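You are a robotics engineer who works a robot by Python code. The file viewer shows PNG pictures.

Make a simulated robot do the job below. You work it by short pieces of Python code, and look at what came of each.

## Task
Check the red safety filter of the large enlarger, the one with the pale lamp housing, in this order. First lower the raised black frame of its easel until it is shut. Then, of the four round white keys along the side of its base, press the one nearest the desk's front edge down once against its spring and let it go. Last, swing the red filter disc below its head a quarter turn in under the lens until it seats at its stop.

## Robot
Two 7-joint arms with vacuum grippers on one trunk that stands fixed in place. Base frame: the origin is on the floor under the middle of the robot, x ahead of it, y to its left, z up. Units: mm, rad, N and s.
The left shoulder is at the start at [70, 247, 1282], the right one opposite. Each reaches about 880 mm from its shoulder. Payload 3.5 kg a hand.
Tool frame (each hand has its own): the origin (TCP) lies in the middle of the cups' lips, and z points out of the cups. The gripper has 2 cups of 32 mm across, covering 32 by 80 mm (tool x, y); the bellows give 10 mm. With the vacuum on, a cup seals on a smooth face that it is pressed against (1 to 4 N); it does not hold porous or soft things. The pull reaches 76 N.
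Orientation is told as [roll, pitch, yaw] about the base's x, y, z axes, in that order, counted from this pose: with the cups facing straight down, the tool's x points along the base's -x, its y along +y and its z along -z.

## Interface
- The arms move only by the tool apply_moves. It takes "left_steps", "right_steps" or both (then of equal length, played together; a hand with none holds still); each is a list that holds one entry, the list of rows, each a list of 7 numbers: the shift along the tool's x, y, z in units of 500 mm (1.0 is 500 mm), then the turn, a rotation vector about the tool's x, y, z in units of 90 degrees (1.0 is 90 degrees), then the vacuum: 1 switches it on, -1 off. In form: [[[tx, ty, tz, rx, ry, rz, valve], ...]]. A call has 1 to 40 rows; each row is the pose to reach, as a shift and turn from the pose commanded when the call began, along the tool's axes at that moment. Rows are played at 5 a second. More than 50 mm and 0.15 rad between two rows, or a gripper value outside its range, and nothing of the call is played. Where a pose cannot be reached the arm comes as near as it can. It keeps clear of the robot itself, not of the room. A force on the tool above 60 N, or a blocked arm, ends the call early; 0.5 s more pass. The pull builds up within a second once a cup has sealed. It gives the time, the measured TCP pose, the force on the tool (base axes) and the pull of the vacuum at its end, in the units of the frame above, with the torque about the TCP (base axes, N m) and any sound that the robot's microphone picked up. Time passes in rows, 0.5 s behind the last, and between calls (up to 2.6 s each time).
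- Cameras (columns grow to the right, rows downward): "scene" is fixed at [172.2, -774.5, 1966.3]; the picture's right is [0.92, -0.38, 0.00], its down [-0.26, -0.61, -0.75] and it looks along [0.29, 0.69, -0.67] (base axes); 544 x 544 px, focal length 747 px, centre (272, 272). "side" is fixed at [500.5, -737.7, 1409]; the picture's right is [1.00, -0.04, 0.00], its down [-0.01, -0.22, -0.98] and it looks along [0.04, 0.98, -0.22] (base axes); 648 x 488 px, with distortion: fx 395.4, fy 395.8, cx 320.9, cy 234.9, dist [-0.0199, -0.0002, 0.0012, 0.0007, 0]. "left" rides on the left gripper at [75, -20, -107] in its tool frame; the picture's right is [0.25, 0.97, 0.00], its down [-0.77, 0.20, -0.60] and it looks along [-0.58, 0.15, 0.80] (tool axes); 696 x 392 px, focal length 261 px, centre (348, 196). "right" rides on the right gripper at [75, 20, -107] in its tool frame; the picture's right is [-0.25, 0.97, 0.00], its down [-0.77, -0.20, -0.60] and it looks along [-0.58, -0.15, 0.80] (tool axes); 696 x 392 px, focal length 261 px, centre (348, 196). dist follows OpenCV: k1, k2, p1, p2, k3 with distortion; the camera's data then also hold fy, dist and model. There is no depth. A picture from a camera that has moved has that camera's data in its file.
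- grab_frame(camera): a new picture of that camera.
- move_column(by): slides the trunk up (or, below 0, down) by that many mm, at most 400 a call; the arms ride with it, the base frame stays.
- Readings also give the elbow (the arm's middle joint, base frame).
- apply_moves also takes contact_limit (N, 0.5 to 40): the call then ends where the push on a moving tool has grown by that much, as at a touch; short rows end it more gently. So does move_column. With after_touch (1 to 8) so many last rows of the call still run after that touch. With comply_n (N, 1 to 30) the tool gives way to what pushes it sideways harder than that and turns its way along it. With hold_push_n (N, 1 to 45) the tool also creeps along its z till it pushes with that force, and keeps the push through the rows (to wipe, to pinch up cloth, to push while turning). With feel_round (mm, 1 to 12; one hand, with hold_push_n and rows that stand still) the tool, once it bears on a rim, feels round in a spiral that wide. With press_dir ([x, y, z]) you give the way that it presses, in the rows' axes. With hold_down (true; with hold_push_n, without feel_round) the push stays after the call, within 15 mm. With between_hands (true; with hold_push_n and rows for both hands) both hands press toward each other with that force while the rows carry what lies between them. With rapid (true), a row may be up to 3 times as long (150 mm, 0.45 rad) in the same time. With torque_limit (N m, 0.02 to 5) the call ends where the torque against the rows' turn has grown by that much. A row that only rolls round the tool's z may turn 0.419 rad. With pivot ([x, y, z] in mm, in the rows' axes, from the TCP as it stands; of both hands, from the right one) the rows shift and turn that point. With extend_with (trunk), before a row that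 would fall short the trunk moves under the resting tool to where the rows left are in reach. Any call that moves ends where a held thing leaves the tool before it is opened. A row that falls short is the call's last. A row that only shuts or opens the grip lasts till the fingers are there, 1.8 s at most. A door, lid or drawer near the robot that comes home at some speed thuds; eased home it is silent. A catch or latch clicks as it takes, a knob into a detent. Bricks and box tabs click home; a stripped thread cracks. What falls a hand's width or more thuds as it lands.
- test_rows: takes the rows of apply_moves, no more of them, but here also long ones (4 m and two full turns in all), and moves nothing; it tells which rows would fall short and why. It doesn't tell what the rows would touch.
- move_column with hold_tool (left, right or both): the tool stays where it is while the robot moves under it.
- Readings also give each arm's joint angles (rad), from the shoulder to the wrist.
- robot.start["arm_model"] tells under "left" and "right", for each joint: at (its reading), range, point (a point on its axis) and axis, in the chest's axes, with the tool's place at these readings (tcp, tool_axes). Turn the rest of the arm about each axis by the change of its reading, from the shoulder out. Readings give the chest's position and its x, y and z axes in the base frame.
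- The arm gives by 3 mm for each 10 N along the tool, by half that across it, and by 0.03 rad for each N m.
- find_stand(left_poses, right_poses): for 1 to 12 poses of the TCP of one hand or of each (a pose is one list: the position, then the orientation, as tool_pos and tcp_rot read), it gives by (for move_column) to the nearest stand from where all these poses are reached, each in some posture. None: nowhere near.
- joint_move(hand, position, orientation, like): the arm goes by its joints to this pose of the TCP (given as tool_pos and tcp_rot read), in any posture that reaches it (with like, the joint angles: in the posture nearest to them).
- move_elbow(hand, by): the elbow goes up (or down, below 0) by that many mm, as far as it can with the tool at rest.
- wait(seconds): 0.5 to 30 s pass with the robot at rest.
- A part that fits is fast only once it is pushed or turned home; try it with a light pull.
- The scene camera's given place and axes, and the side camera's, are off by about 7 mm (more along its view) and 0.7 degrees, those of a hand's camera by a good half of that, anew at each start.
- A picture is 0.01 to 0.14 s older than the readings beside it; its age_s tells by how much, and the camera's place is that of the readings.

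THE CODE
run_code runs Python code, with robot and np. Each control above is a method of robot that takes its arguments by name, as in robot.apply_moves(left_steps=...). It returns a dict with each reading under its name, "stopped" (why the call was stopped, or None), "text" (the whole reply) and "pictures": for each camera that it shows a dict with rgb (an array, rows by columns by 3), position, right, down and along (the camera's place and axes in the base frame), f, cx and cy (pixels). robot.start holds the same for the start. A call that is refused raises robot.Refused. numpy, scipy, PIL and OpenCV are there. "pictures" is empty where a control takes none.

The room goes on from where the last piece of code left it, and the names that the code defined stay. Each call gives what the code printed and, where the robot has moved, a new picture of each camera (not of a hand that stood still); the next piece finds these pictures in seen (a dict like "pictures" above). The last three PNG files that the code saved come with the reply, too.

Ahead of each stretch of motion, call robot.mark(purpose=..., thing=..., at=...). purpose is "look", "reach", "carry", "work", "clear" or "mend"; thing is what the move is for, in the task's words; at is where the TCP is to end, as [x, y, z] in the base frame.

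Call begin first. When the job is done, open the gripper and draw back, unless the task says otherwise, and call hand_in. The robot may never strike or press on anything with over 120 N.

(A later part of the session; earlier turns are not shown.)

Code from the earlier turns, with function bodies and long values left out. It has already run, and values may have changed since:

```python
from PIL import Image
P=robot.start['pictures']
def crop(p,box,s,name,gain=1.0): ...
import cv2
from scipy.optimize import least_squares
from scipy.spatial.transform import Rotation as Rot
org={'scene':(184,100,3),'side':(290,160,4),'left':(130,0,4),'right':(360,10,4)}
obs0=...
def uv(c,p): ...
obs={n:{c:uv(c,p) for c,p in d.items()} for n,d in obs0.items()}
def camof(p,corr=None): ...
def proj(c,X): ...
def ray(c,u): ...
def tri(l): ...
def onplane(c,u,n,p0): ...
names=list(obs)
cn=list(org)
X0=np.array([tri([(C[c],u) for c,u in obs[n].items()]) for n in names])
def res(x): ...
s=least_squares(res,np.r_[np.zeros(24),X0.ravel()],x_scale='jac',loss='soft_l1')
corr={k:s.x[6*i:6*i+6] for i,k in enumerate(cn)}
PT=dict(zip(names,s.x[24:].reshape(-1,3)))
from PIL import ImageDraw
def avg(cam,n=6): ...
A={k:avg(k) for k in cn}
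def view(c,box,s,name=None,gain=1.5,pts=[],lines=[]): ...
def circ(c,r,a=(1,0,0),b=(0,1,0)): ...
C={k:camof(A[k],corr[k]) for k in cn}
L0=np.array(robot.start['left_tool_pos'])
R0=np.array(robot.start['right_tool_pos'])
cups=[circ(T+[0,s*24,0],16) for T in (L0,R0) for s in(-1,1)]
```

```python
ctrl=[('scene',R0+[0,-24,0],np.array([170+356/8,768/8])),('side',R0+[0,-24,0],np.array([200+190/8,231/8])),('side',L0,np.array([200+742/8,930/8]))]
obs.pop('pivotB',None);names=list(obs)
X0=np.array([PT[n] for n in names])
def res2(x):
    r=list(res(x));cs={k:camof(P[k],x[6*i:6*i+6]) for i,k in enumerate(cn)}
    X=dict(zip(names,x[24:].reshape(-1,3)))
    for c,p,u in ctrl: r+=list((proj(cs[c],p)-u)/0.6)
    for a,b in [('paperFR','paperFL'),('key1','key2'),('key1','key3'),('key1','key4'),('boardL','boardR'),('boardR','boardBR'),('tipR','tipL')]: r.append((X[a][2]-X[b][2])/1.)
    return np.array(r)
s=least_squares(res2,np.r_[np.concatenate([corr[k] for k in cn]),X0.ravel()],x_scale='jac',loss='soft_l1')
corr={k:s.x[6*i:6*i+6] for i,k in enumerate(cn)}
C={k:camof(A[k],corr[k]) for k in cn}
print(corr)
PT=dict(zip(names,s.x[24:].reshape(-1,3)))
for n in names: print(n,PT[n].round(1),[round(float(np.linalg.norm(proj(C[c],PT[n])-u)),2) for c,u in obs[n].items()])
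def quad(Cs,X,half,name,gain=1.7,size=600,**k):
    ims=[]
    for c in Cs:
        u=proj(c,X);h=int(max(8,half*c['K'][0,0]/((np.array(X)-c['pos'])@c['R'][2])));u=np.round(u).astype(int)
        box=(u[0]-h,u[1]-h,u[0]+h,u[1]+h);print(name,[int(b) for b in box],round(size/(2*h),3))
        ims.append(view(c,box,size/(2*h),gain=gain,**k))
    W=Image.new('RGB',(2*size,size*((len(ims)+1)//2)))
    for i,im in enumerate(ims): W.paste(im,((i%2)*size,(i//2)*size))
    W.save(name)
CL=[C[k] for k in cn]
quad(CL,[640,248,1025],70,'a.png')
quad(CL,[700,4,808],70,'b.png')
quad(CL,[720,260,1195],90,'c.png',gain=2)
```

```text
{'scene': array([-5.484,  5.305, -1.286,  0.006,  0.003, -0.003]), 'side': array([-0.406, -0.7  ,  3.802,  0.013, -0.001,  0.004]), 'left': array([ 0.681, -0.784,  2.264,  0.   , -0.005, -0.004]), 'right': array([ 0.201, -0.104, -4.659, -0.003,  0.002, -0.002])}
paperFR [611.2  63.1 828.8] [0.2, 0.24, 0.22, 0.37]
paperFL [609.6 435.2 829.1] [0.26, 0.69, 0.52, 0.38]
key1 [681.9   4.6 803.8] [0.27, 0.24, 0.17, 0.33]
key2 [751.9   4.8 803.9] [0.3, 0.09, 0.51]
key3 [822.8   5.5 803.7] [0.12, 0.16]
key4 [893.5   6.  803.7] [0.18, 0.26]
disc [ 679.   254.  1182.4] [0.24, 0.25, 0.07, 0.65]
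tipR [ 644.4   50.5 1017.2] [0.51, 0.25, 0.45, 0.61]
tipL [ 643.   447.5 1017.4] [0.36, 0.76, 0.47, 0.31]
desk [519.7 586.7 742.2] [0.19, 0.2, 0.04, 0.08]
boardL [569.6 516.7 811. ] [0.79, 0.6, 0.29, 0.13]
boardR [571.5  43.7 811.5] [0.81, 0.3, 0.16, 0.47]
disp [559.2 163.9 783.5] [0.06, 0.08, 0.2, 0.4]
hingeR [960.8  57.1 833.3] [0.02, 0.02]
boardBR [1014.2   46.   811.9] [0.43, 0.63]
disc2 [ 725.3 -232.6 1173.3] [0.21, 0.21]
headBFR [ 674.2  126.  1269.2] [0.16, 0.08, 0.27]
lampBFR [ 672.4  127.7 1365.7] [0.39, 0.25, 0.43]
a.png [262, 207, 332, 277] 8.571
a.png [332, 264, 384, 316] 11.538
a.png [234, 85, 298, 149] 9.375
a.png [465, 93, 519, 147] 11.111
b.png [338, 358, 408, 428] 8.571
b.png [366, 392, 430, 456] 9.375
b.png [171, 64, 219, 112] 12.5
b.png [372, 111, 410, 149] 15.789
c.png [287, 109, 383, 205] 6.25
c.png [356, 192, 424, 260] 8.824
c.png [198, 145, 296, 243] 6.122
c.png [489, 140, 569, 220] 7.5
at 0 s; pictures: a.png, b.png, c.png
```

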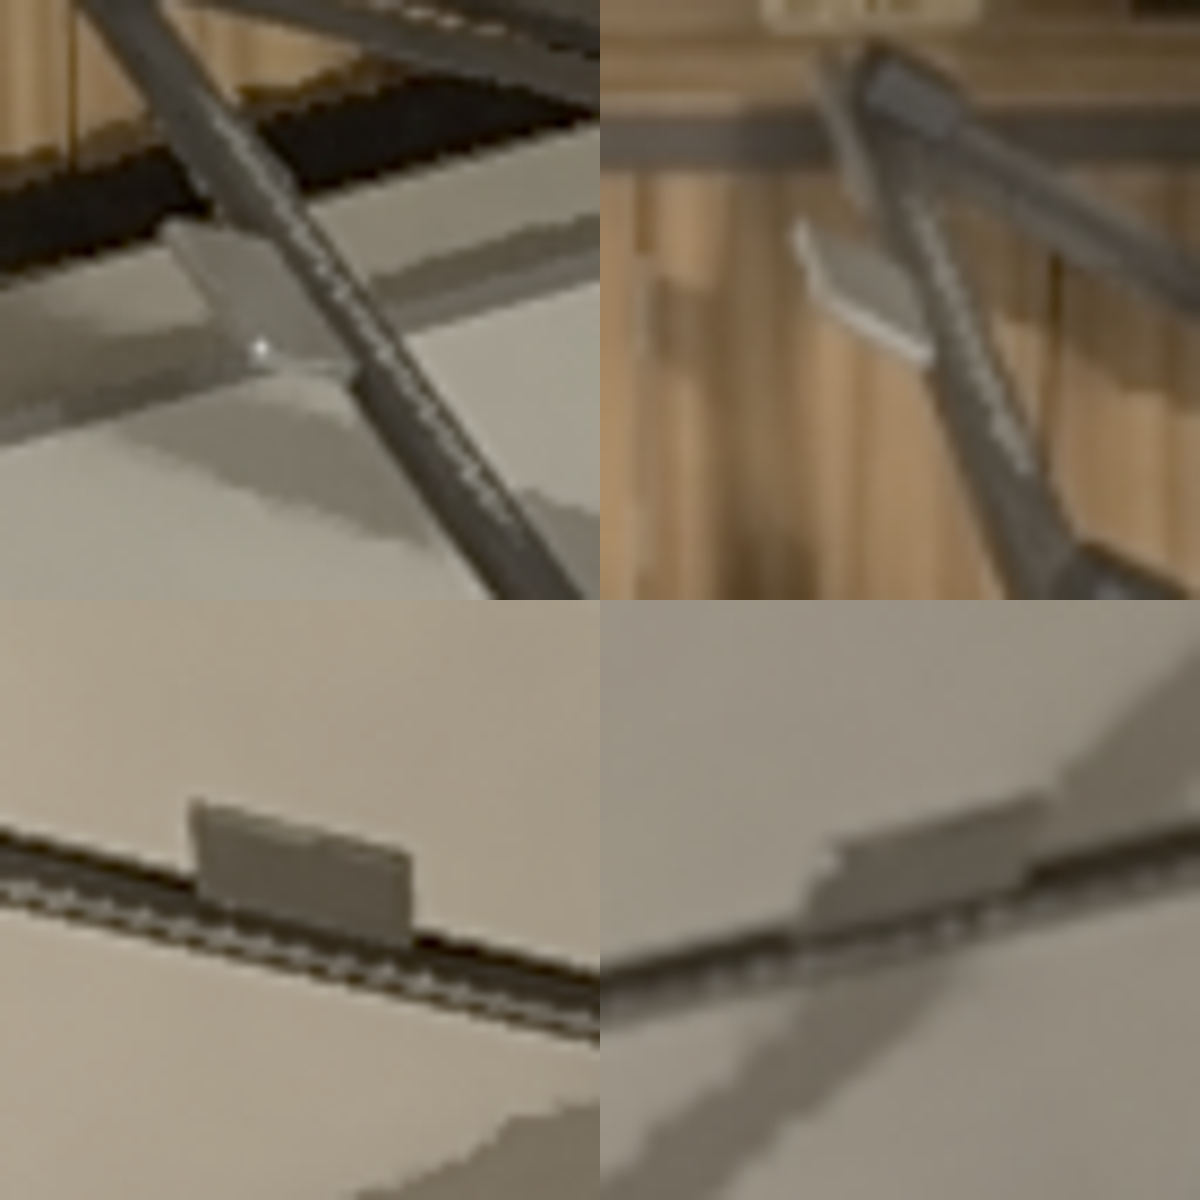

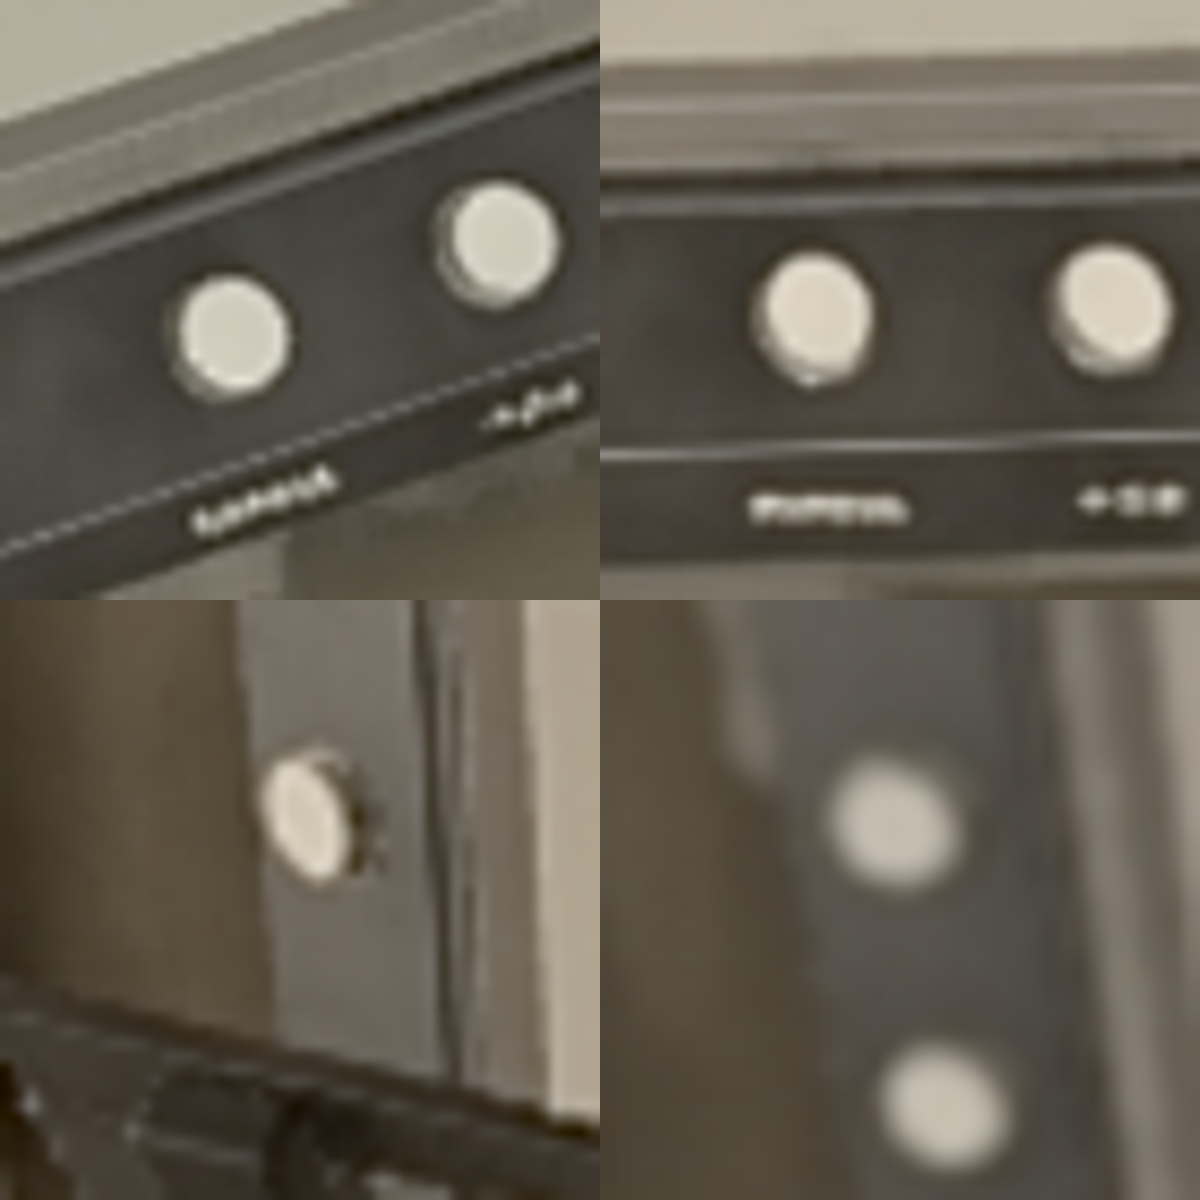

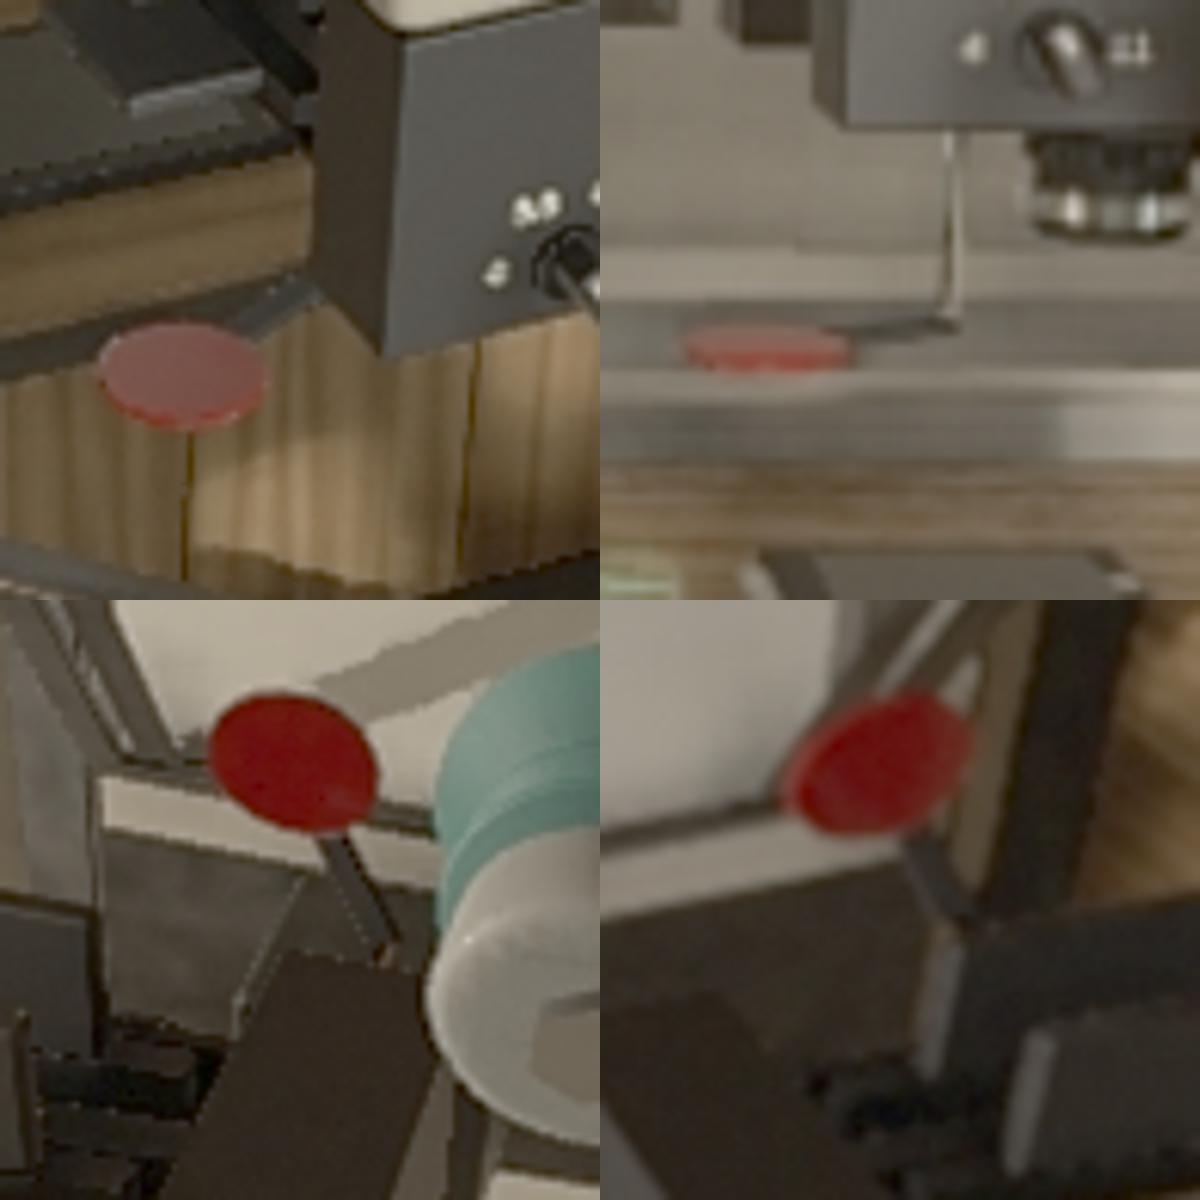

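```python
def Q(boxes,**d):
    l=[]
    for k,p in d.items():
        i=cn.index(k);b=boxes[i];sc=600/(b[2]-b[0]);l.append((C[k],np.array([b[0]+(p[0]-600*(i%2))/sc,b[1]+(p[1]-600*(i//2))/sc])))
    X=tri(l);print(X.round(1),[round(float(np.linalg.norm(proj(c,X)-u)),2) for c,u in l]);return X
Ba=[[262,207,332,277],[332,264,384,316],[234,85,298,149],[465,93,519,147]]
Bb=[[338,358,408,428],[366,392,430,456],[171,64,219,112],[372,111,410,149]]
Bc=[[287,109,383,205],[356,192,424,260],[198,145,296,243],[489,140,569,220]]
print('tab');t1=Q(Ba,scene=(262,350),side=(812,287),left=(190,805),right=(828,852))
t2=Q(Ba,scene=(165,226),side=(800,222),left=(412,855),right=(1052,795))
t3=Q(Ba,scene=(355,365),side=(932,352),left=(198,895))
print('key');k1=Q(Bb,scene=(235,333),side=(819,312),left=(305,822),right=(895,826))
print('pivot');pv=Q(Bc,side=(950,320),left=(388,947))
dc=Q(Bc,scene=(183,373),side=(768,349),left=(294,761),right=(878,764))
def T0(**d):
    l=[(C[k],uv(k,p)) for k,p in d.items()];X=tri(l);print(X.round(1),[round(float(np.linalg.norm(proj(c,X)-u)),2) for c,u in l]);return X
print('panel');pa=T0(scene=(362,907),side=(182,1020),left=(292,147),right=(137,316));pb=T0(scene=(390,990),side=(182,1127),left=(230,122),right=(74,317))
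print(np.degrees(np.arctan2(pa[2]-pb[2],pa[1]-pb[1])))
print('easel corners');T0(scene=(398,857),side=(236,977),left=(312,217),right=(165,357));T0(scene=(164,474),side=(181,658),left=(910,376),right=(701,216))
print('head back');T0(scene=(797,120),side=(722,183))
print('tray lower');Q(Bc,scene=(130,103),right=(945,930));T0(scene=(368,78),side=(282,84),left=(133,755))
print('hingeL');T0(scene=(588,357),side=(607,637))
for y in (220,235,248,260): print('lens',y,onplane(C['side'],[350+64.2,150+68.8],[0,1,0],[0,y,0]))
print('head front far',onplane(C['left'],uv('left',(458,814)),[0,0,1],[0,0,1269]),onplane(C['right'],uv('right',(915,662)),[0,0,1],[0,0,1269]))
print('tray far',onplane(C['left'],uv('left',(333,785)),[0,0,1],[0,0,1318]))
print('disc r',[onplane(C['scene'],[287+u/6.25,109+373/6.25],[0,0,1],dc) for u in (98,269)])
print('handle');
print(tri([(C['scene'],np.array([640,128])/2),(C['side'],np.array([724,261])/2),(C['right'],np.array([568,241])),(C['left'],np.array([65,266]))]))
print('small enl handle', onplane(C['side'],np.array([952,256])/2,[0,1,0],[0,-200,0]), onplane(C['side'],np.array([942,452])/2,[0,1,0],[0,-200,0]))
```

```text
tab
[ 618.4  224.9 1036.5] [1.36, 0.95, 0.52, 0.2]
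[ 618.5  273.9 1034.6] [0.33, 0.23, 0.24, 0.23]
[ 644.2  224.9 1022.1] [0.08, 0.22, 0.34]
key
[682.7   4.7 804.5] [0.1, 0.31, 0.1, 0.17]
pivot
[ 741.   285.  1184.3] [0.01, 0.02]
[ 679.3  254.3 1182.2] [0.2, 0.43, 0.12, 0.5]
panel
[564.8  34.8 809.7] [0.74, 0.53, 0.86, 0.24]
[562.9 -13.6 782.1] [1.02, 0.41, 0.63, 1.01]
29.693163824234478
easel corners
[597.6  50.9 825.3] [0.78, 0.15, 0.32, 0.33]
[593.4 449.7 831.3] [3.12, 1.28, 0.37, 1.19]
head back
[ 871.2  129.7 1269.3] [0.33, 0.26]
tray lower
[ 628.8  193.4 1317.5] [1.06, 1.03]
[ 630.7  195.6 1318.2] [1.38, 0.12, 1.7]
hingeL
[948.  443.2 845.6] [1.32, 0.98]
lens 220 [ 770.921  220.    1222.419]
lens 235 [ 775.177  235.    1219.487]
lens 248 [ 778.866  248.    1216.946]
lens 260 [ 782.272  260.    1214.6  ]
head front far [ 677.134  277.636 1269.   ] [ 674.195  318.708 1269.   ]
tray far [ 630.561  253.359 1318.   ]
disc r [array([ 656.362,  264.658, 1182.249]), array([ 702.77 ,  245.048, 1182.249])]
handle
[ 634.557  174.638 1434.572]
small enl handle [ 728.036 -200.    1427.277] [ 733.224 -200.    1293.976]
at 0 s; pictures: none, as the robot has not moved
```

```python
RD=np.diag([-1.,1,-1]);rad=np.radians
def Rof(e): return Rot.from_euler('xyz',e).as_matrix()@RD
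def eof(R): return Rot.from_matrix(R@RD).as_euler('xyz')
H=np.array([958.,249.5,835.])
def frame_pose(th,pitch,r=384,lift=0):
    # contact = near lip edge of the -y cup on the tab
    th=rad(th);c=H+r*np.array([-np.cos(th),0,np.sin(th)])+(4.5+lift)*np.array([np.sin(th),0,np.cos(th)])
    R=Rof([0,rad(pitch),0]);return c-R@np.array([16,-24,0]),R
KN=np.array([0,-.5,.866]);KEY=np.array([682.4,4.7,804.3])
def key_pose(h):
    R=Rof([rad(30),0,0]);return KEY+h*KN-R@np.array([0,24,0]),R
PV=np.array([741.,285,1182.3]);AL=69.;A0=206.5
def disc_at(a): return PV+AL*np.array([np.cos(rad(A0+a)),np.sin(rad(A0+a)),0])
def filt_pose(a,yaw,gap=0,pitch=-80,ty=0):
    R=Rof([0,rad(pitch),rad(yaw)]);d=np.array([np.cos(rad(yaw)),np.sin(rad(yaw)),0]);return disc_at(a)-(25+gap)*d-R[:,1]*ty,R
def p6(p): return [float(v) for v in np.r_[p[0],eof(p[1])]]
LP=[frame_pose(30,-25,lift=15),frame_pose(15,-15),frame_pose(0,0),filt_pose(0,-45,30),filt_pose(45,-18),filt_pose(90,10)]
RP=[key_pose(40),key_pose(-15)]
for p in LP+RP: print(np.array(p6(p)))
print(robot.find_stand(left_poses=[p6(p) for p in LP],right_poses=[p6(p) for p in RP]))
AM=robot.start['arm_model']
def fk(h,q):
    m=AM[h];R=np.eye(3);t=np.zeros(3);pts=[]
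    for i in range(7):
        p=np.array(m['point'][i]);a=np.array(m['axis'][i]);a/=np.linalg.norm(a);pts.append(R@p+t)
        Ri=Rot.from_rotvec(a*(q[i]-m['at'][i])).as_matrix();t=t+R@(p-Ri@p);R=R@Ri
    return R@np.array(m['tcp'])+t,R@np.array(m['tool_axes']).T,np.array(pts)
def ik(h,pose,q0,cz):
    lo,hi=np.array(AM[h]['range']).T
    def f(q):
        p,R,_=fk(h,q);return np.r_[p+[0,0,cz]-pose[0],200*Rot.from_matrix(R@pose[1].T).as_rotvec(),3*(q-q0)]
    s=least_squares(f,np.clip(q0,lo+1e-3,hi-1e-3),bounds=(lo,hi));return s.x,np.linalg.norm(s.fun[:6])
for dz in (-150,-200,-250):
  print(dz)
  for h,PS in(('left',LP),('right',RP)):
    q=np.array(AM[h]['at'])
    for p in PS:
        q,e=ik(h,p,q,1283.5+dz);pts=fk(h,q)[2]+[0,0,1283.5+dz];print(h,q.round(2),round(e,1),pts[3].round(),pts[4].round(),pts[5].round())
print('counter',tri([(C['scene'],np.array([165,176.5])),(C['side'],np.array([302,267.5])),(C['left'],np.array([463,88.]))]))
```

```text
[ 649.697  273.5   1050.649    0.      -0.436    0.   ]
[603.704 273.5   942.874   0.     -0.262   0.   ]
[590.  273.5 839.5   0.    0.    0. ]
[ 640.359  293.103 1182.3     -0.      -1.396   -0.785]
[ 695.33   227.291 1182.3      0.      -1.396   -0.314]
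[ 747.167  218.908 1182.3      0.      -1.396    0.175]
[682.4   -36.085 826.94    0.524   0.      0.   ]
[682.4    -8.585 779.31    0.524   0.      0.   ]
{'stopped': None, 'text': 'by: -300.0', 'by': -300.0, 'pictures': {}}
-150
left [ 2.48 -0.24 -0.45  1.65 -0.55 -0.38  0.22] 0.1 [ 308.  174. 1391.] [ 513.  280. 1276.] [ 570.  274. 1223.]
left [ 2.33 -0.25 -0.43  1.75 -0.53 -0.32  0.18] 0.0 [ 343.  170. 1353.] [ 512.  278. 1191.] [ 555.  274. 1126.]
left [ 2.07 -0.19 -0.4   1.55 -0.51 -0.51  0.23] 0.0 [ 393.  191. 1278.] [ 553.  282. 1097.] [ 590.  273. 1030.]
left [ 2.56  0.38 -0.38  1.69 -1.21  0.   -0.79] 0.1 [ 274.  391. 1391.] [ 454.  480. 1229.] [ 508.  425. 1215.]
left [ 2.62  0.06 -0.19  1.86 -0.6   0.55 -0.39] 0.1 [ 273.  274. 1428.] [ 466.  318. 1264.] [ 517.  285. 1215.]
left [ 2.55 -0.21  0.03  1.69  0.32  0.48  0.37] 0.1 [ 291.  171. 1406.] [ 504.  163. 1260.] [ 563.  187. 1215.]
right [ 1.77 -0.06  0.17  0.92 -0.5  -0.74  0.45] 0.1 [ 425. -221. 1174.] [ 635. -180. 1030.] [ 682. -131.  992.]
right [ 1.63 -0.11  0.19  0.77 -0.46 -0.74  0.44] 0.0 [ 426. -203. 1124.] [ 635. -152.  982.] [ 682. -104.  944.]
-200
left [ 2.54 -0.23 -0.46  1.6  -0.59 -0.5   0.25] 0.1 [ 290.  177. 1358.] [ 508.  283. 1270.] [ 570.  274. 1223.]
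left [ 2.42 -0.26 -0.45  1.74 -0.57 -0.43  0.2 ] 0.0 [ 321.  168. 1327.] [ 506.  280. 1187.] [ 555.  274. 1126.]
left [ 2.17 -0.2  -0.42  1.58 -0.55 -0.58  0.24] 0.0 [ 376.  187. 1260.] [ 549.  283. 1095.] [ 590.  273. 1030.]
left [ 2.64  0.36 -0.39  1.64 -1.18 -0.05 -0.67] 0.1 [ 253.  383. 1360.] [ 452.  478. 1226.] [ 508.  425. 1215.]
left [ 2.71  0.01 -0.22  1.82 -0.59  0.45 -0.29] 0.1 [ 248.  257. 1395.] [ 460.  314. 1259.] [ 517.  285. 1215.]
left [ 2.62 -0.27 -0.07  1.65  0.21  0.35  0.39] 0.1 [ 268.  152. 1367.] [ 498.  165. 1252.] [ 563.  187. 1215.]
right [ 1.88 -0.05  0.18  0.99 -0.52 -0.77  0.48] 0.1 [ 419. -224. 1162.] [ 635. -181. 1027.] [ 682. -131.  992.]
right [ 1.76 -0.1   0.19  0.88 -0.48 -0.74  0.48] 0.0 [ 424. -206. 1119.] [ 636. -153.  981.] [ 682. -104.  944.]
-250
left [ 2.6  -0.22 -0.47  1.52 -0.63 -0.62  0.29] 0.1 [ 275.  184. 1321.] [ 504.  287. 1262.] [ 570.  274. 1223.]
left [ 2.5  -0.26 -0.47  1.71 -0.62 -0.53  0.23] 0.0 [ 300.  168. 1297.] [ 500.  282. 1181.] [ 555.  274. 1126.]
left [ 2.27 -0.21 -0.44  1.59 -0.6  -0.66  0.26] 0.0 [ 358.  185. 1238.] [ 544.  286. 1091.] [ 590.  273. 1030.]
left [ 2.71  0.34 -0.38  1.57 -1.17 -0.11 -0.54] 0.1 [ 236.  377. 1324.] [ 450.  477. 1222.] [ 508.  425. 1215.]
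left [ 2.77 -0.03 -0.26  1.75 -0.59  0.34 -0.19] 0.1 [ 227.  245. 1356.] [ 454.  311. 1253.] [ 517.  285. 1215.]
left [ 2.68 -0.31 -0.14  1.59  0.11  0.23  0.4 ] 0.1 [ 250.  141. 1325.] [ 493.  167. 1245.] [ 563.  187. 1215.]
right [ 1.97 -0.04  0.2   1.02 -0.53 -0.82  0.52] 0.1 [ 410. -228. 1145.] [ 633. -182. 1023.] [ 682. -131.  991.]
right [ 1.87 -0.09  0.2   0.95 -0.5  -0.77  0.52] 0.0 [ 418. -208. 1108.] [ 635. -155.  978.] [ 682. -104.  944.]
counter [488.123 666.499 953.188]
at 0 s; pictures: scene, side
```

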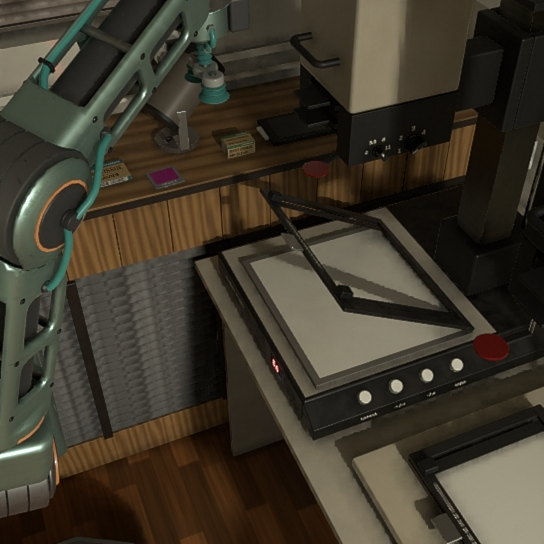

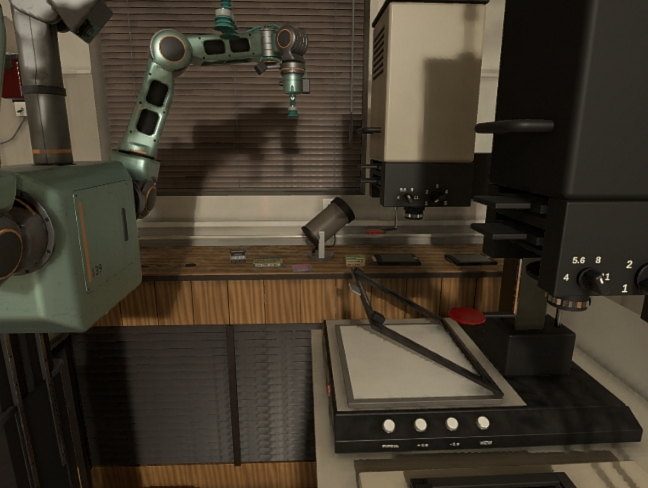

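```python
from scipy.spatial.transform import Slerp
S=dict(robot.start)
def upd(r):
    S.update({k:v for k,v in r.items() if k!='pictures'});print(r['text']);return r
def cur(h): return np.array(S[h+'_tool_pos'],float),Rof(S[h+'_tcp_rot'])
def rows(base,poses,v=-1):
    p0,R_=base
    return [[[float(x) for x in np.r_[R_.T@(p-p0)/500,Rot.from_matrix(R_.T@R).as_rotvec()/(np.pi/2),v]] for p,R in poses]]
def ease(n):
    t=np.arange(1,n+1)/n;return 0.5-0.5*np.cos(np.pi*t)
def bez(ctrl,Ra,Rb,n,rot=(0,1)):
    from math import comb
    ctrl=np.array(ctrl,float);m=len(ctrl)-1;u=np.linspace(0,1,400)
    pts=sum(comb(m,i)*(u**i*(1-u)**(m-i))[:,None]*ctrl[i] for i in range(m+1))
    L=np.r_[0,np.cumsum(np.linalg.norm(np.diff(pts,axis=0),axis=1))];L/=L[-1]
    sl=Slerp([0,1],Rot.from_matrix([Ra,Rb]))
    return [(np.array([np.interp(s,L,pts[:,k]) for k in range(3)]),sl(float(np.clip((s-rot[0])/(rot[1]-rot[0]),0,1))).as_matrix()) for s in ease(n)]
def steps(base,ps):
    a=[base]+ps;return max(np.linalg.norm(x[0]-y[0]) for x,y in zip(a,a[1:])),max(np.linalg.norm(Rot.from_matrix(x[1].T@y[1]).as_rotvec()) for x,y in zip(a,a[1:]))
fl=lambda p:[round(float(x),1) for x in p]
pre=frame_pose(30,-35,lift=12)
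robot.mark(purpose='reach',thing='raised black frame of the easel',at=fl(pre[0]))
r=upd(robot.move_column(by=-200))
mid=avg('left',3);midR=avg('right',3)
b=cur('left');path=bez([b[0],pre[0]+[-55,0,70],pre[0]],b[1],pre[1],13,rot=(0,.9));print(steps(b,path))
t=robot.test_rows(left_steps=rows(b,path));print(t)
```

```text
t: 3.0
left_tool_pos: [469.1, 384.6, 1275.5]
left_tcp_rot: [-0.001, -0.001, 0.0]
left_ft_force: [0.0, 0.0, 0.5]
left_ft_torque: [-0.01, -0.01, 0.01]
left_pull: 0.0
left_joint angles: [2.925, 0.159, -0.405, 1.271, -0.962, -1.641, 0.531]
left_elbow: [172.8, 314.4, 1418.6]
right_tool_pos: [382.4, -70.4, 1371.4]
right_tcp_rot: [-0.002, -0.002, 0.001]
right_ft_force: [0.3, 0.9, -0.5]
right_ft_torque: [-0.03, 0.04, -0.01]
right_pull: 0.1
right_joint angles: [2.948, 0.113, 0.695, 1.182, -0.606, -1.944, 1.248]
right_elbow: [164.5, -266.8, 1428.3]
trunk travel left (down, up): [-578.0, 262.0]
chest position: [-1.3, 0.1, 1081.7]
chest axes: [[1.0, 0.0, 0.0001], [0.0, 1.0, 0.0001], [-0.0001, -0.0001, 1.0]]
(np.float64(37.37050926064568), np.float64(0.08167914106190793))
{'stopped': None, 'text': 'every row is in reach', 'every row is in reach': '', 'pictures': {}}
at 3 s; pictures: scene, right, left, side
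```

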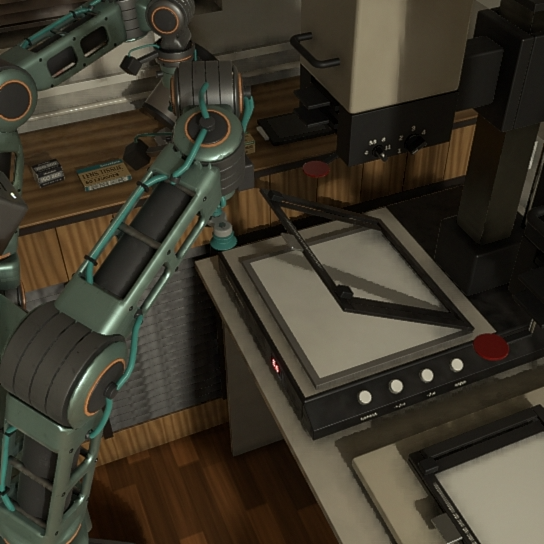

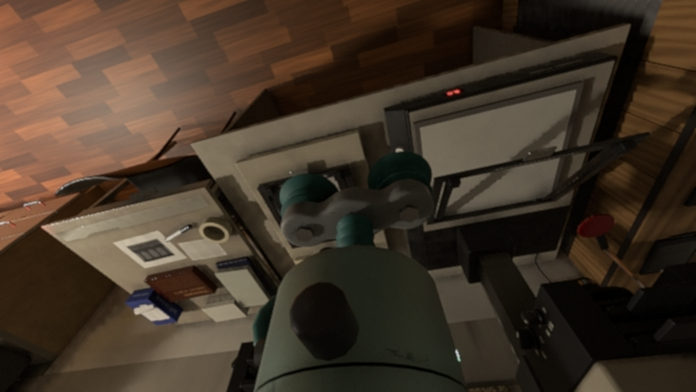

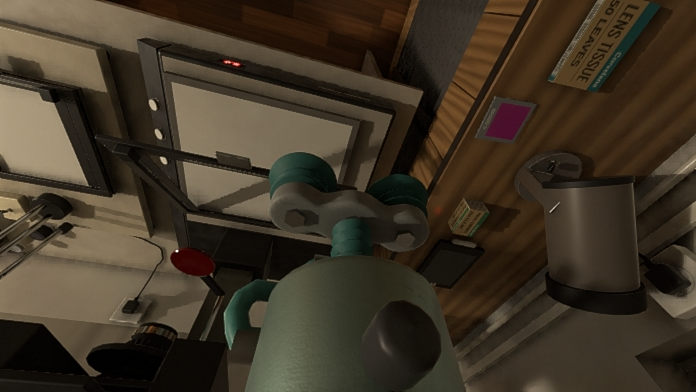

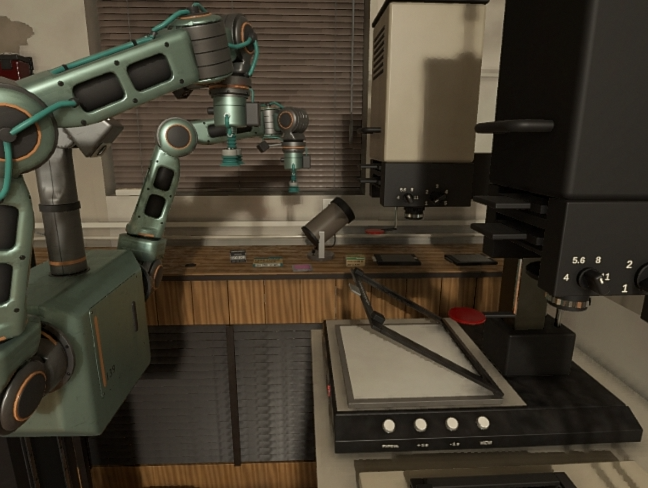

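```python
cl=camof(mid,corr['left']);cr=camof(midR,corr['right'])
tabq=np.array([t1,t2,t2+(t3-t1),t3,t1])
LN=[circ(disc_at(0),25),np.array([disc_at(0),PV,PV+[0,0,87]]),tabq,circ(KEY,12,(1,0,0),(0,.866,.5)),circ([771.7,223,1222],24)]
view(cl,(80,70,300,380),4,'a.png',gain=1.8,lines=LN)
view(cr,(480,110,696,330),5,'b.png',gain=1.8,lines=LN)
# clearance of gripper outline to disc along the path
GP=np.array([[x,y,z] for x in(-52,-30) for y in(-18,0,18) for z in np.linspace(-105,-60,6)]+[[34*np.cos(a),34*np.sin(a),z] for a in np.linspace(0,6.28,16) for z in np.linspace(-150,-60,8)]+[[55*np.cos(a),55*np.sin(a),z] for a in np.linspace(0,6.28,16) for z in (-160,-190,-220)]+[[16*np.cos(a),s+16*np.sin(a),z] for s in(-24,24) for a in np.linspace(0,6.28,12) for z in (0,-15,-28)])
dd=circ(disc_at(0),25)
print([round(float(np.min(np.linalg.norm((p+GP@R.T)[:,None]-dd[None],axis=2)))) for p,R in path])
```

```text
[212, 200, 181, 156, 129, 102, 81, 55, 35, 31, 31, 30, 30]
at 3 s; pictures: a.png, b.png
```

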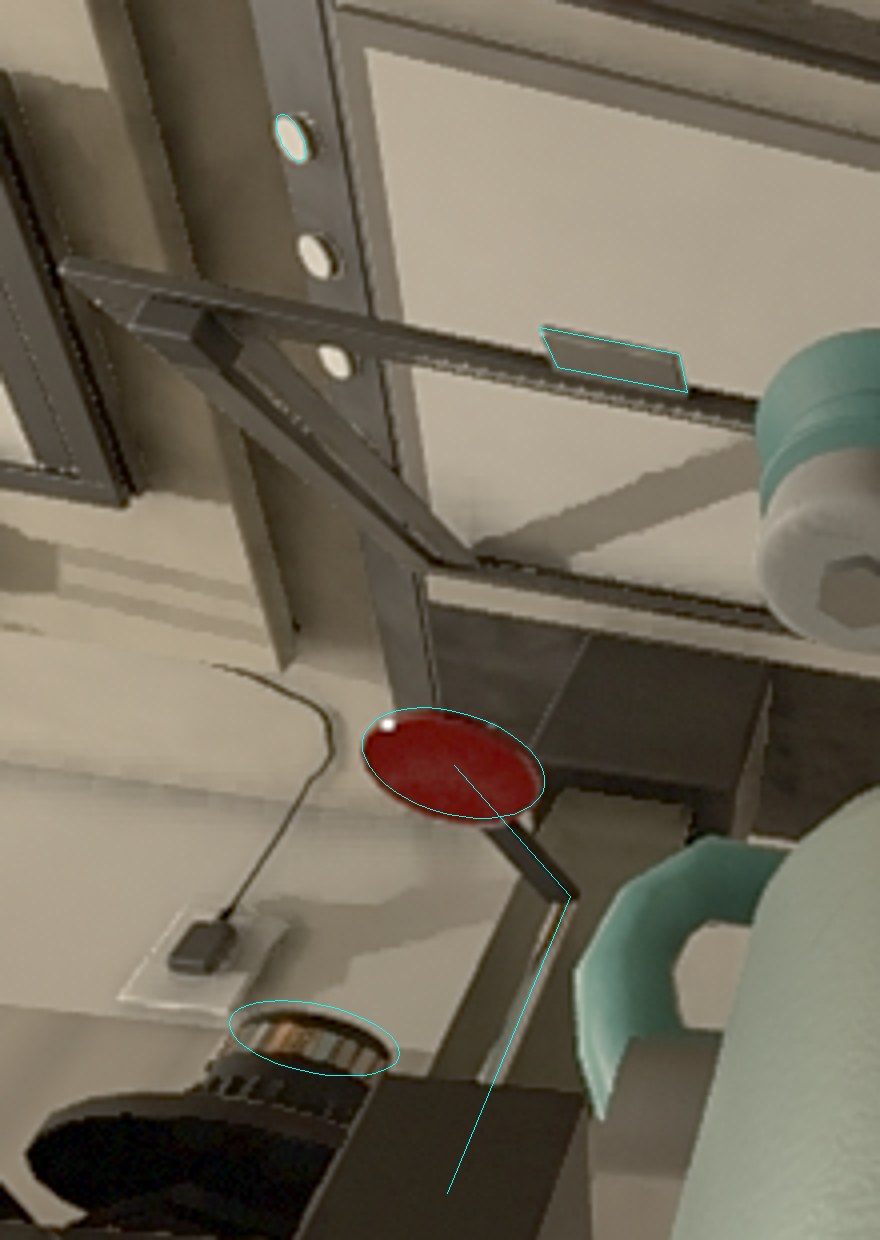

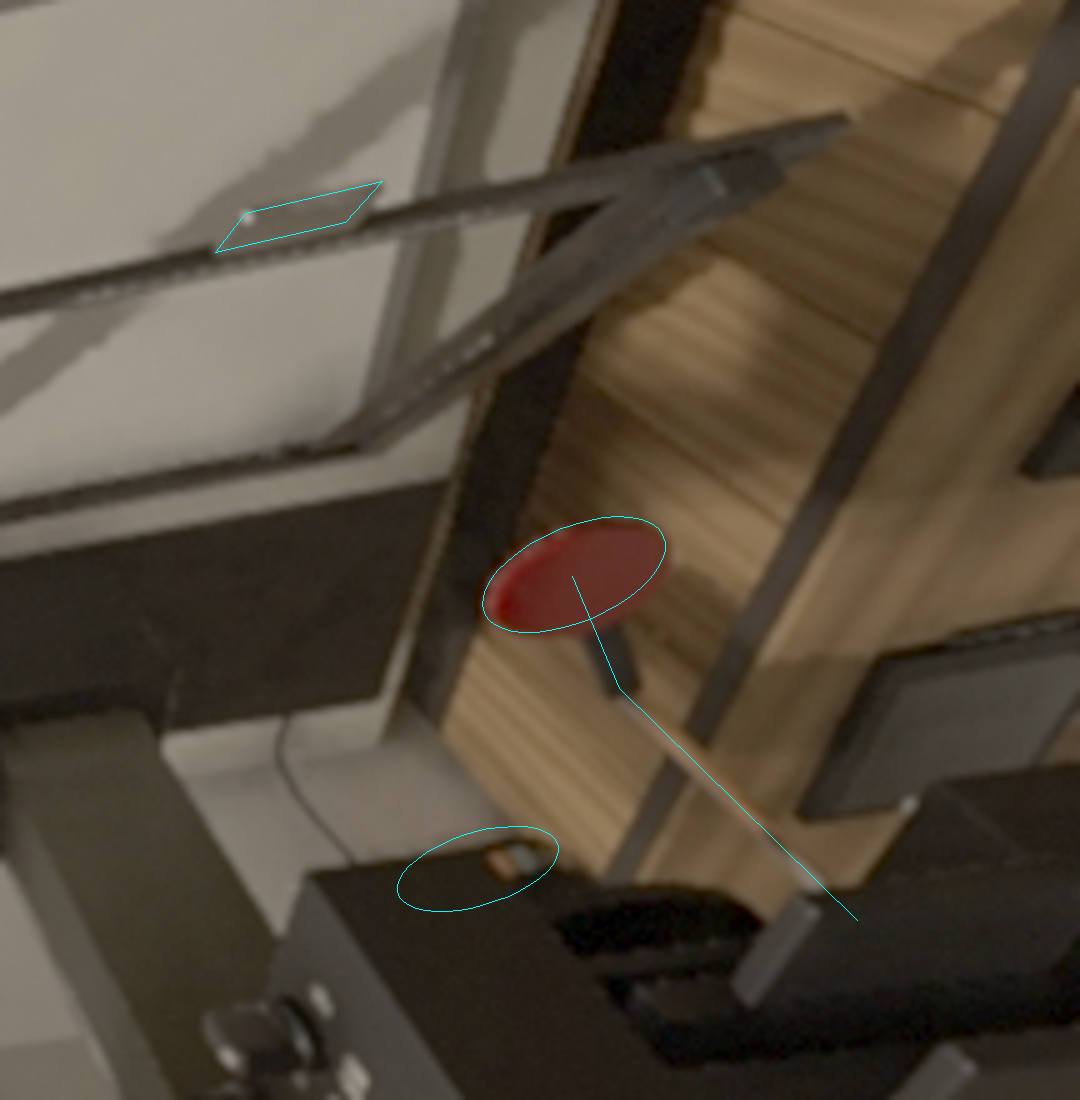

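```python
robot.mark(purpose='reach',thing='raised black frame of the easel',at=fl(pre[0]))
r=upd(robot.apply_moves(left_steps=rows(b,path)))
cmdL=pre;print(p6(pre))
cs=camof(avg('side',3),corr['side'])
view(cs,(290,180,430,340),6,'a.png',gain=1.7)
```

```text
t: 6.2
left_tool_pos: [647.3, 272.7, 1052.1]
left_tcp_rot: [0.002, -0.611, -0.003]
left_ft_force: [0.1, 0.0, -0.2]
left_ft_torque: [-0.02, 0.01, -0.02]
left_pull: 0.1
left_joint angles: [2.623, -0.218, -0.379, 1.758, -0.45, -0.262, 0.15]
left_elbow: [269.7, 180.3, 1373.9]
right_tool_pos: [382.6, -70.5, 1371.0]
right_tcp_rot: [-0.002, -0.002, 0.001]
right_ft_force: [-0.1, -0.5, 0.8]
right_ft_torque: [0.01, 0.0, -0.03]
right_pull: 0.0
right_joint angles: [2.95, 0.113, 0.693, 1.183, -0.607, -1.943, 1.248]
right_elbow: [164.5, -266.8, 1428.3]
left joints allow a turn about the tool's z of: [0.524, -3.491]
trunk travel left (down, up): [-578.0, 262.0]
chest position: [-1.1, 0.1, 1081.7]
chest axes: [[1.0, 0.0, -0.0001], [0.0, 1.0, 0.0001], [0.0001, -0.0001, 1.0]]
[646.8026776553994, 273.5, 1050.46664214406, 0.0, -0.6108652381980153, 0.0]
at 6 s; pictures: scene, left, side, a.png
```

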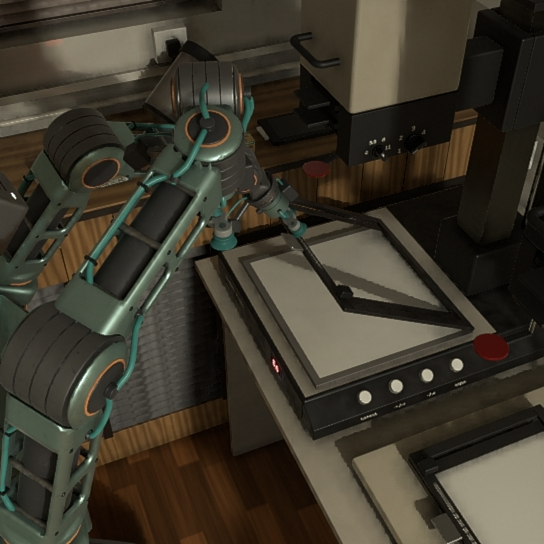

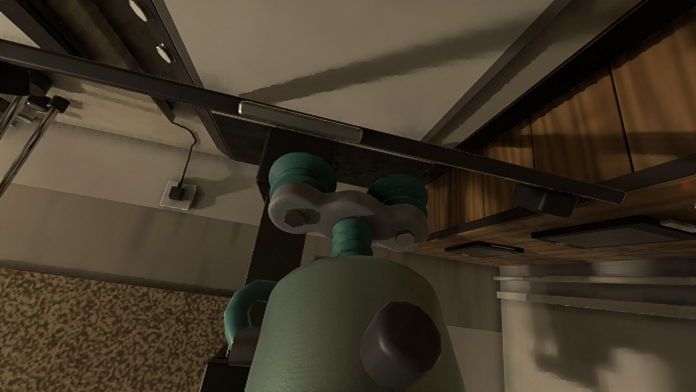

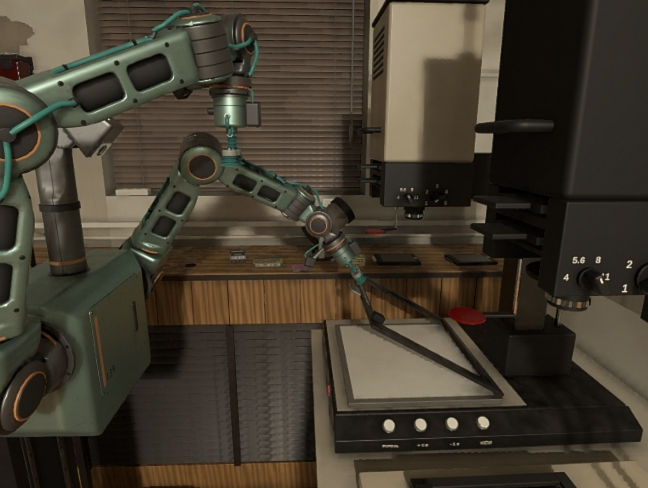

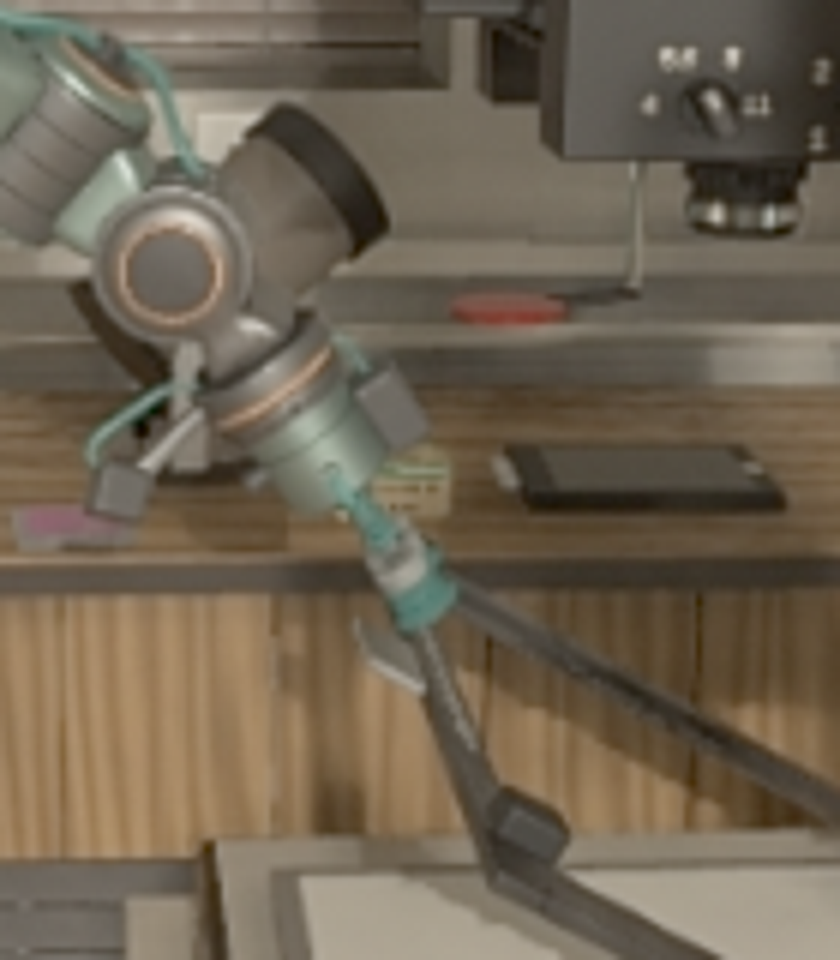

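```python
ths=np.r_[np.linspace(30,2,15),1,0,-0.8,-1.6,-2.4]
arc=[frame_pose(t,-35*np.clip((t-2)/28,0,1)) for t in ths]
print(steps(cmdL,arc),robot.test_rows(left_steps=rows(cmdL,arc))['text'])
robot.mark(purpose='work',thing='raised black frame of the easel',at=fl(frame_pose(0,0)[0]))
r=upd(robot.apply_moves(left_steps=rows(cmdL,arc),contact_limit=14));print(r['stopped'])
cs=camof(avg('side',3),corr['side']);cc=camof(avg('scene',3),corr['scene'])
view(cs,(290,250,540,460),4.5,'a.png',gain=1.7);view(cc,(200,190,500,440),4,'b.png',gain=1.7)
```

```text
(np.float64(14.099998370385512), np.float64(0.0436332312998583)) every row is in reach
t: 16.0
left_tool_pos: [590.1, 273.0, 839.9]
left_tcp_rot: [0.001, -0.001, -0.002]
left_ft_force: [0.4, 0.4, 4.5]
left_ft_torque: [-0.03, -0.01, -0.03]
left_pull: 0.1
left_joint angles: [2.203, -0.147, -0.321, 1.592, -0.422, -0.606, 0.169]
left_elbow: [374.7, 204.8, 1266.9]
right_tool_pos: [381.9, -70.7, 1371.1]
right_tcp_rot: [-0.002, -0.002, 0.001]
right_ft_force: [-0.1, 0.2, -0.4]
right_ft_torque: [0.04, 0.01, -0.05]
right_pull: 0.1
right_joint angles: [2.95, 0.113, 0.693, 1.183, -0.607, -1.943, 1.248]
right_elbow: [164.5, -266.8, 1428.3]
left joints allow a turn about the tool's z of: [2.618, -3.665]
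trunk travel left (down, up): [-578.0, 262.0]
chest position: [-1.7, -0.1, 1081.6]
chest axes: [[1.0, 0.0001, 0.0005], [-0.0001, 1.0, 0.0004], [-0.0005, -0.0004, 1.0]]
heard: thud
stopped in row 19 (left hand): the force on the tool changed by as much as was asked; the commanded pose now lies on the row's line, as far along as the tool got
stopped in row 19 (left hand): the force on the tool changed by as much as was asked; the commanded pose now lies on the row's line, as far along as the tool got
at 16 s; pictures: scene, left, side, a.png, b.png
```

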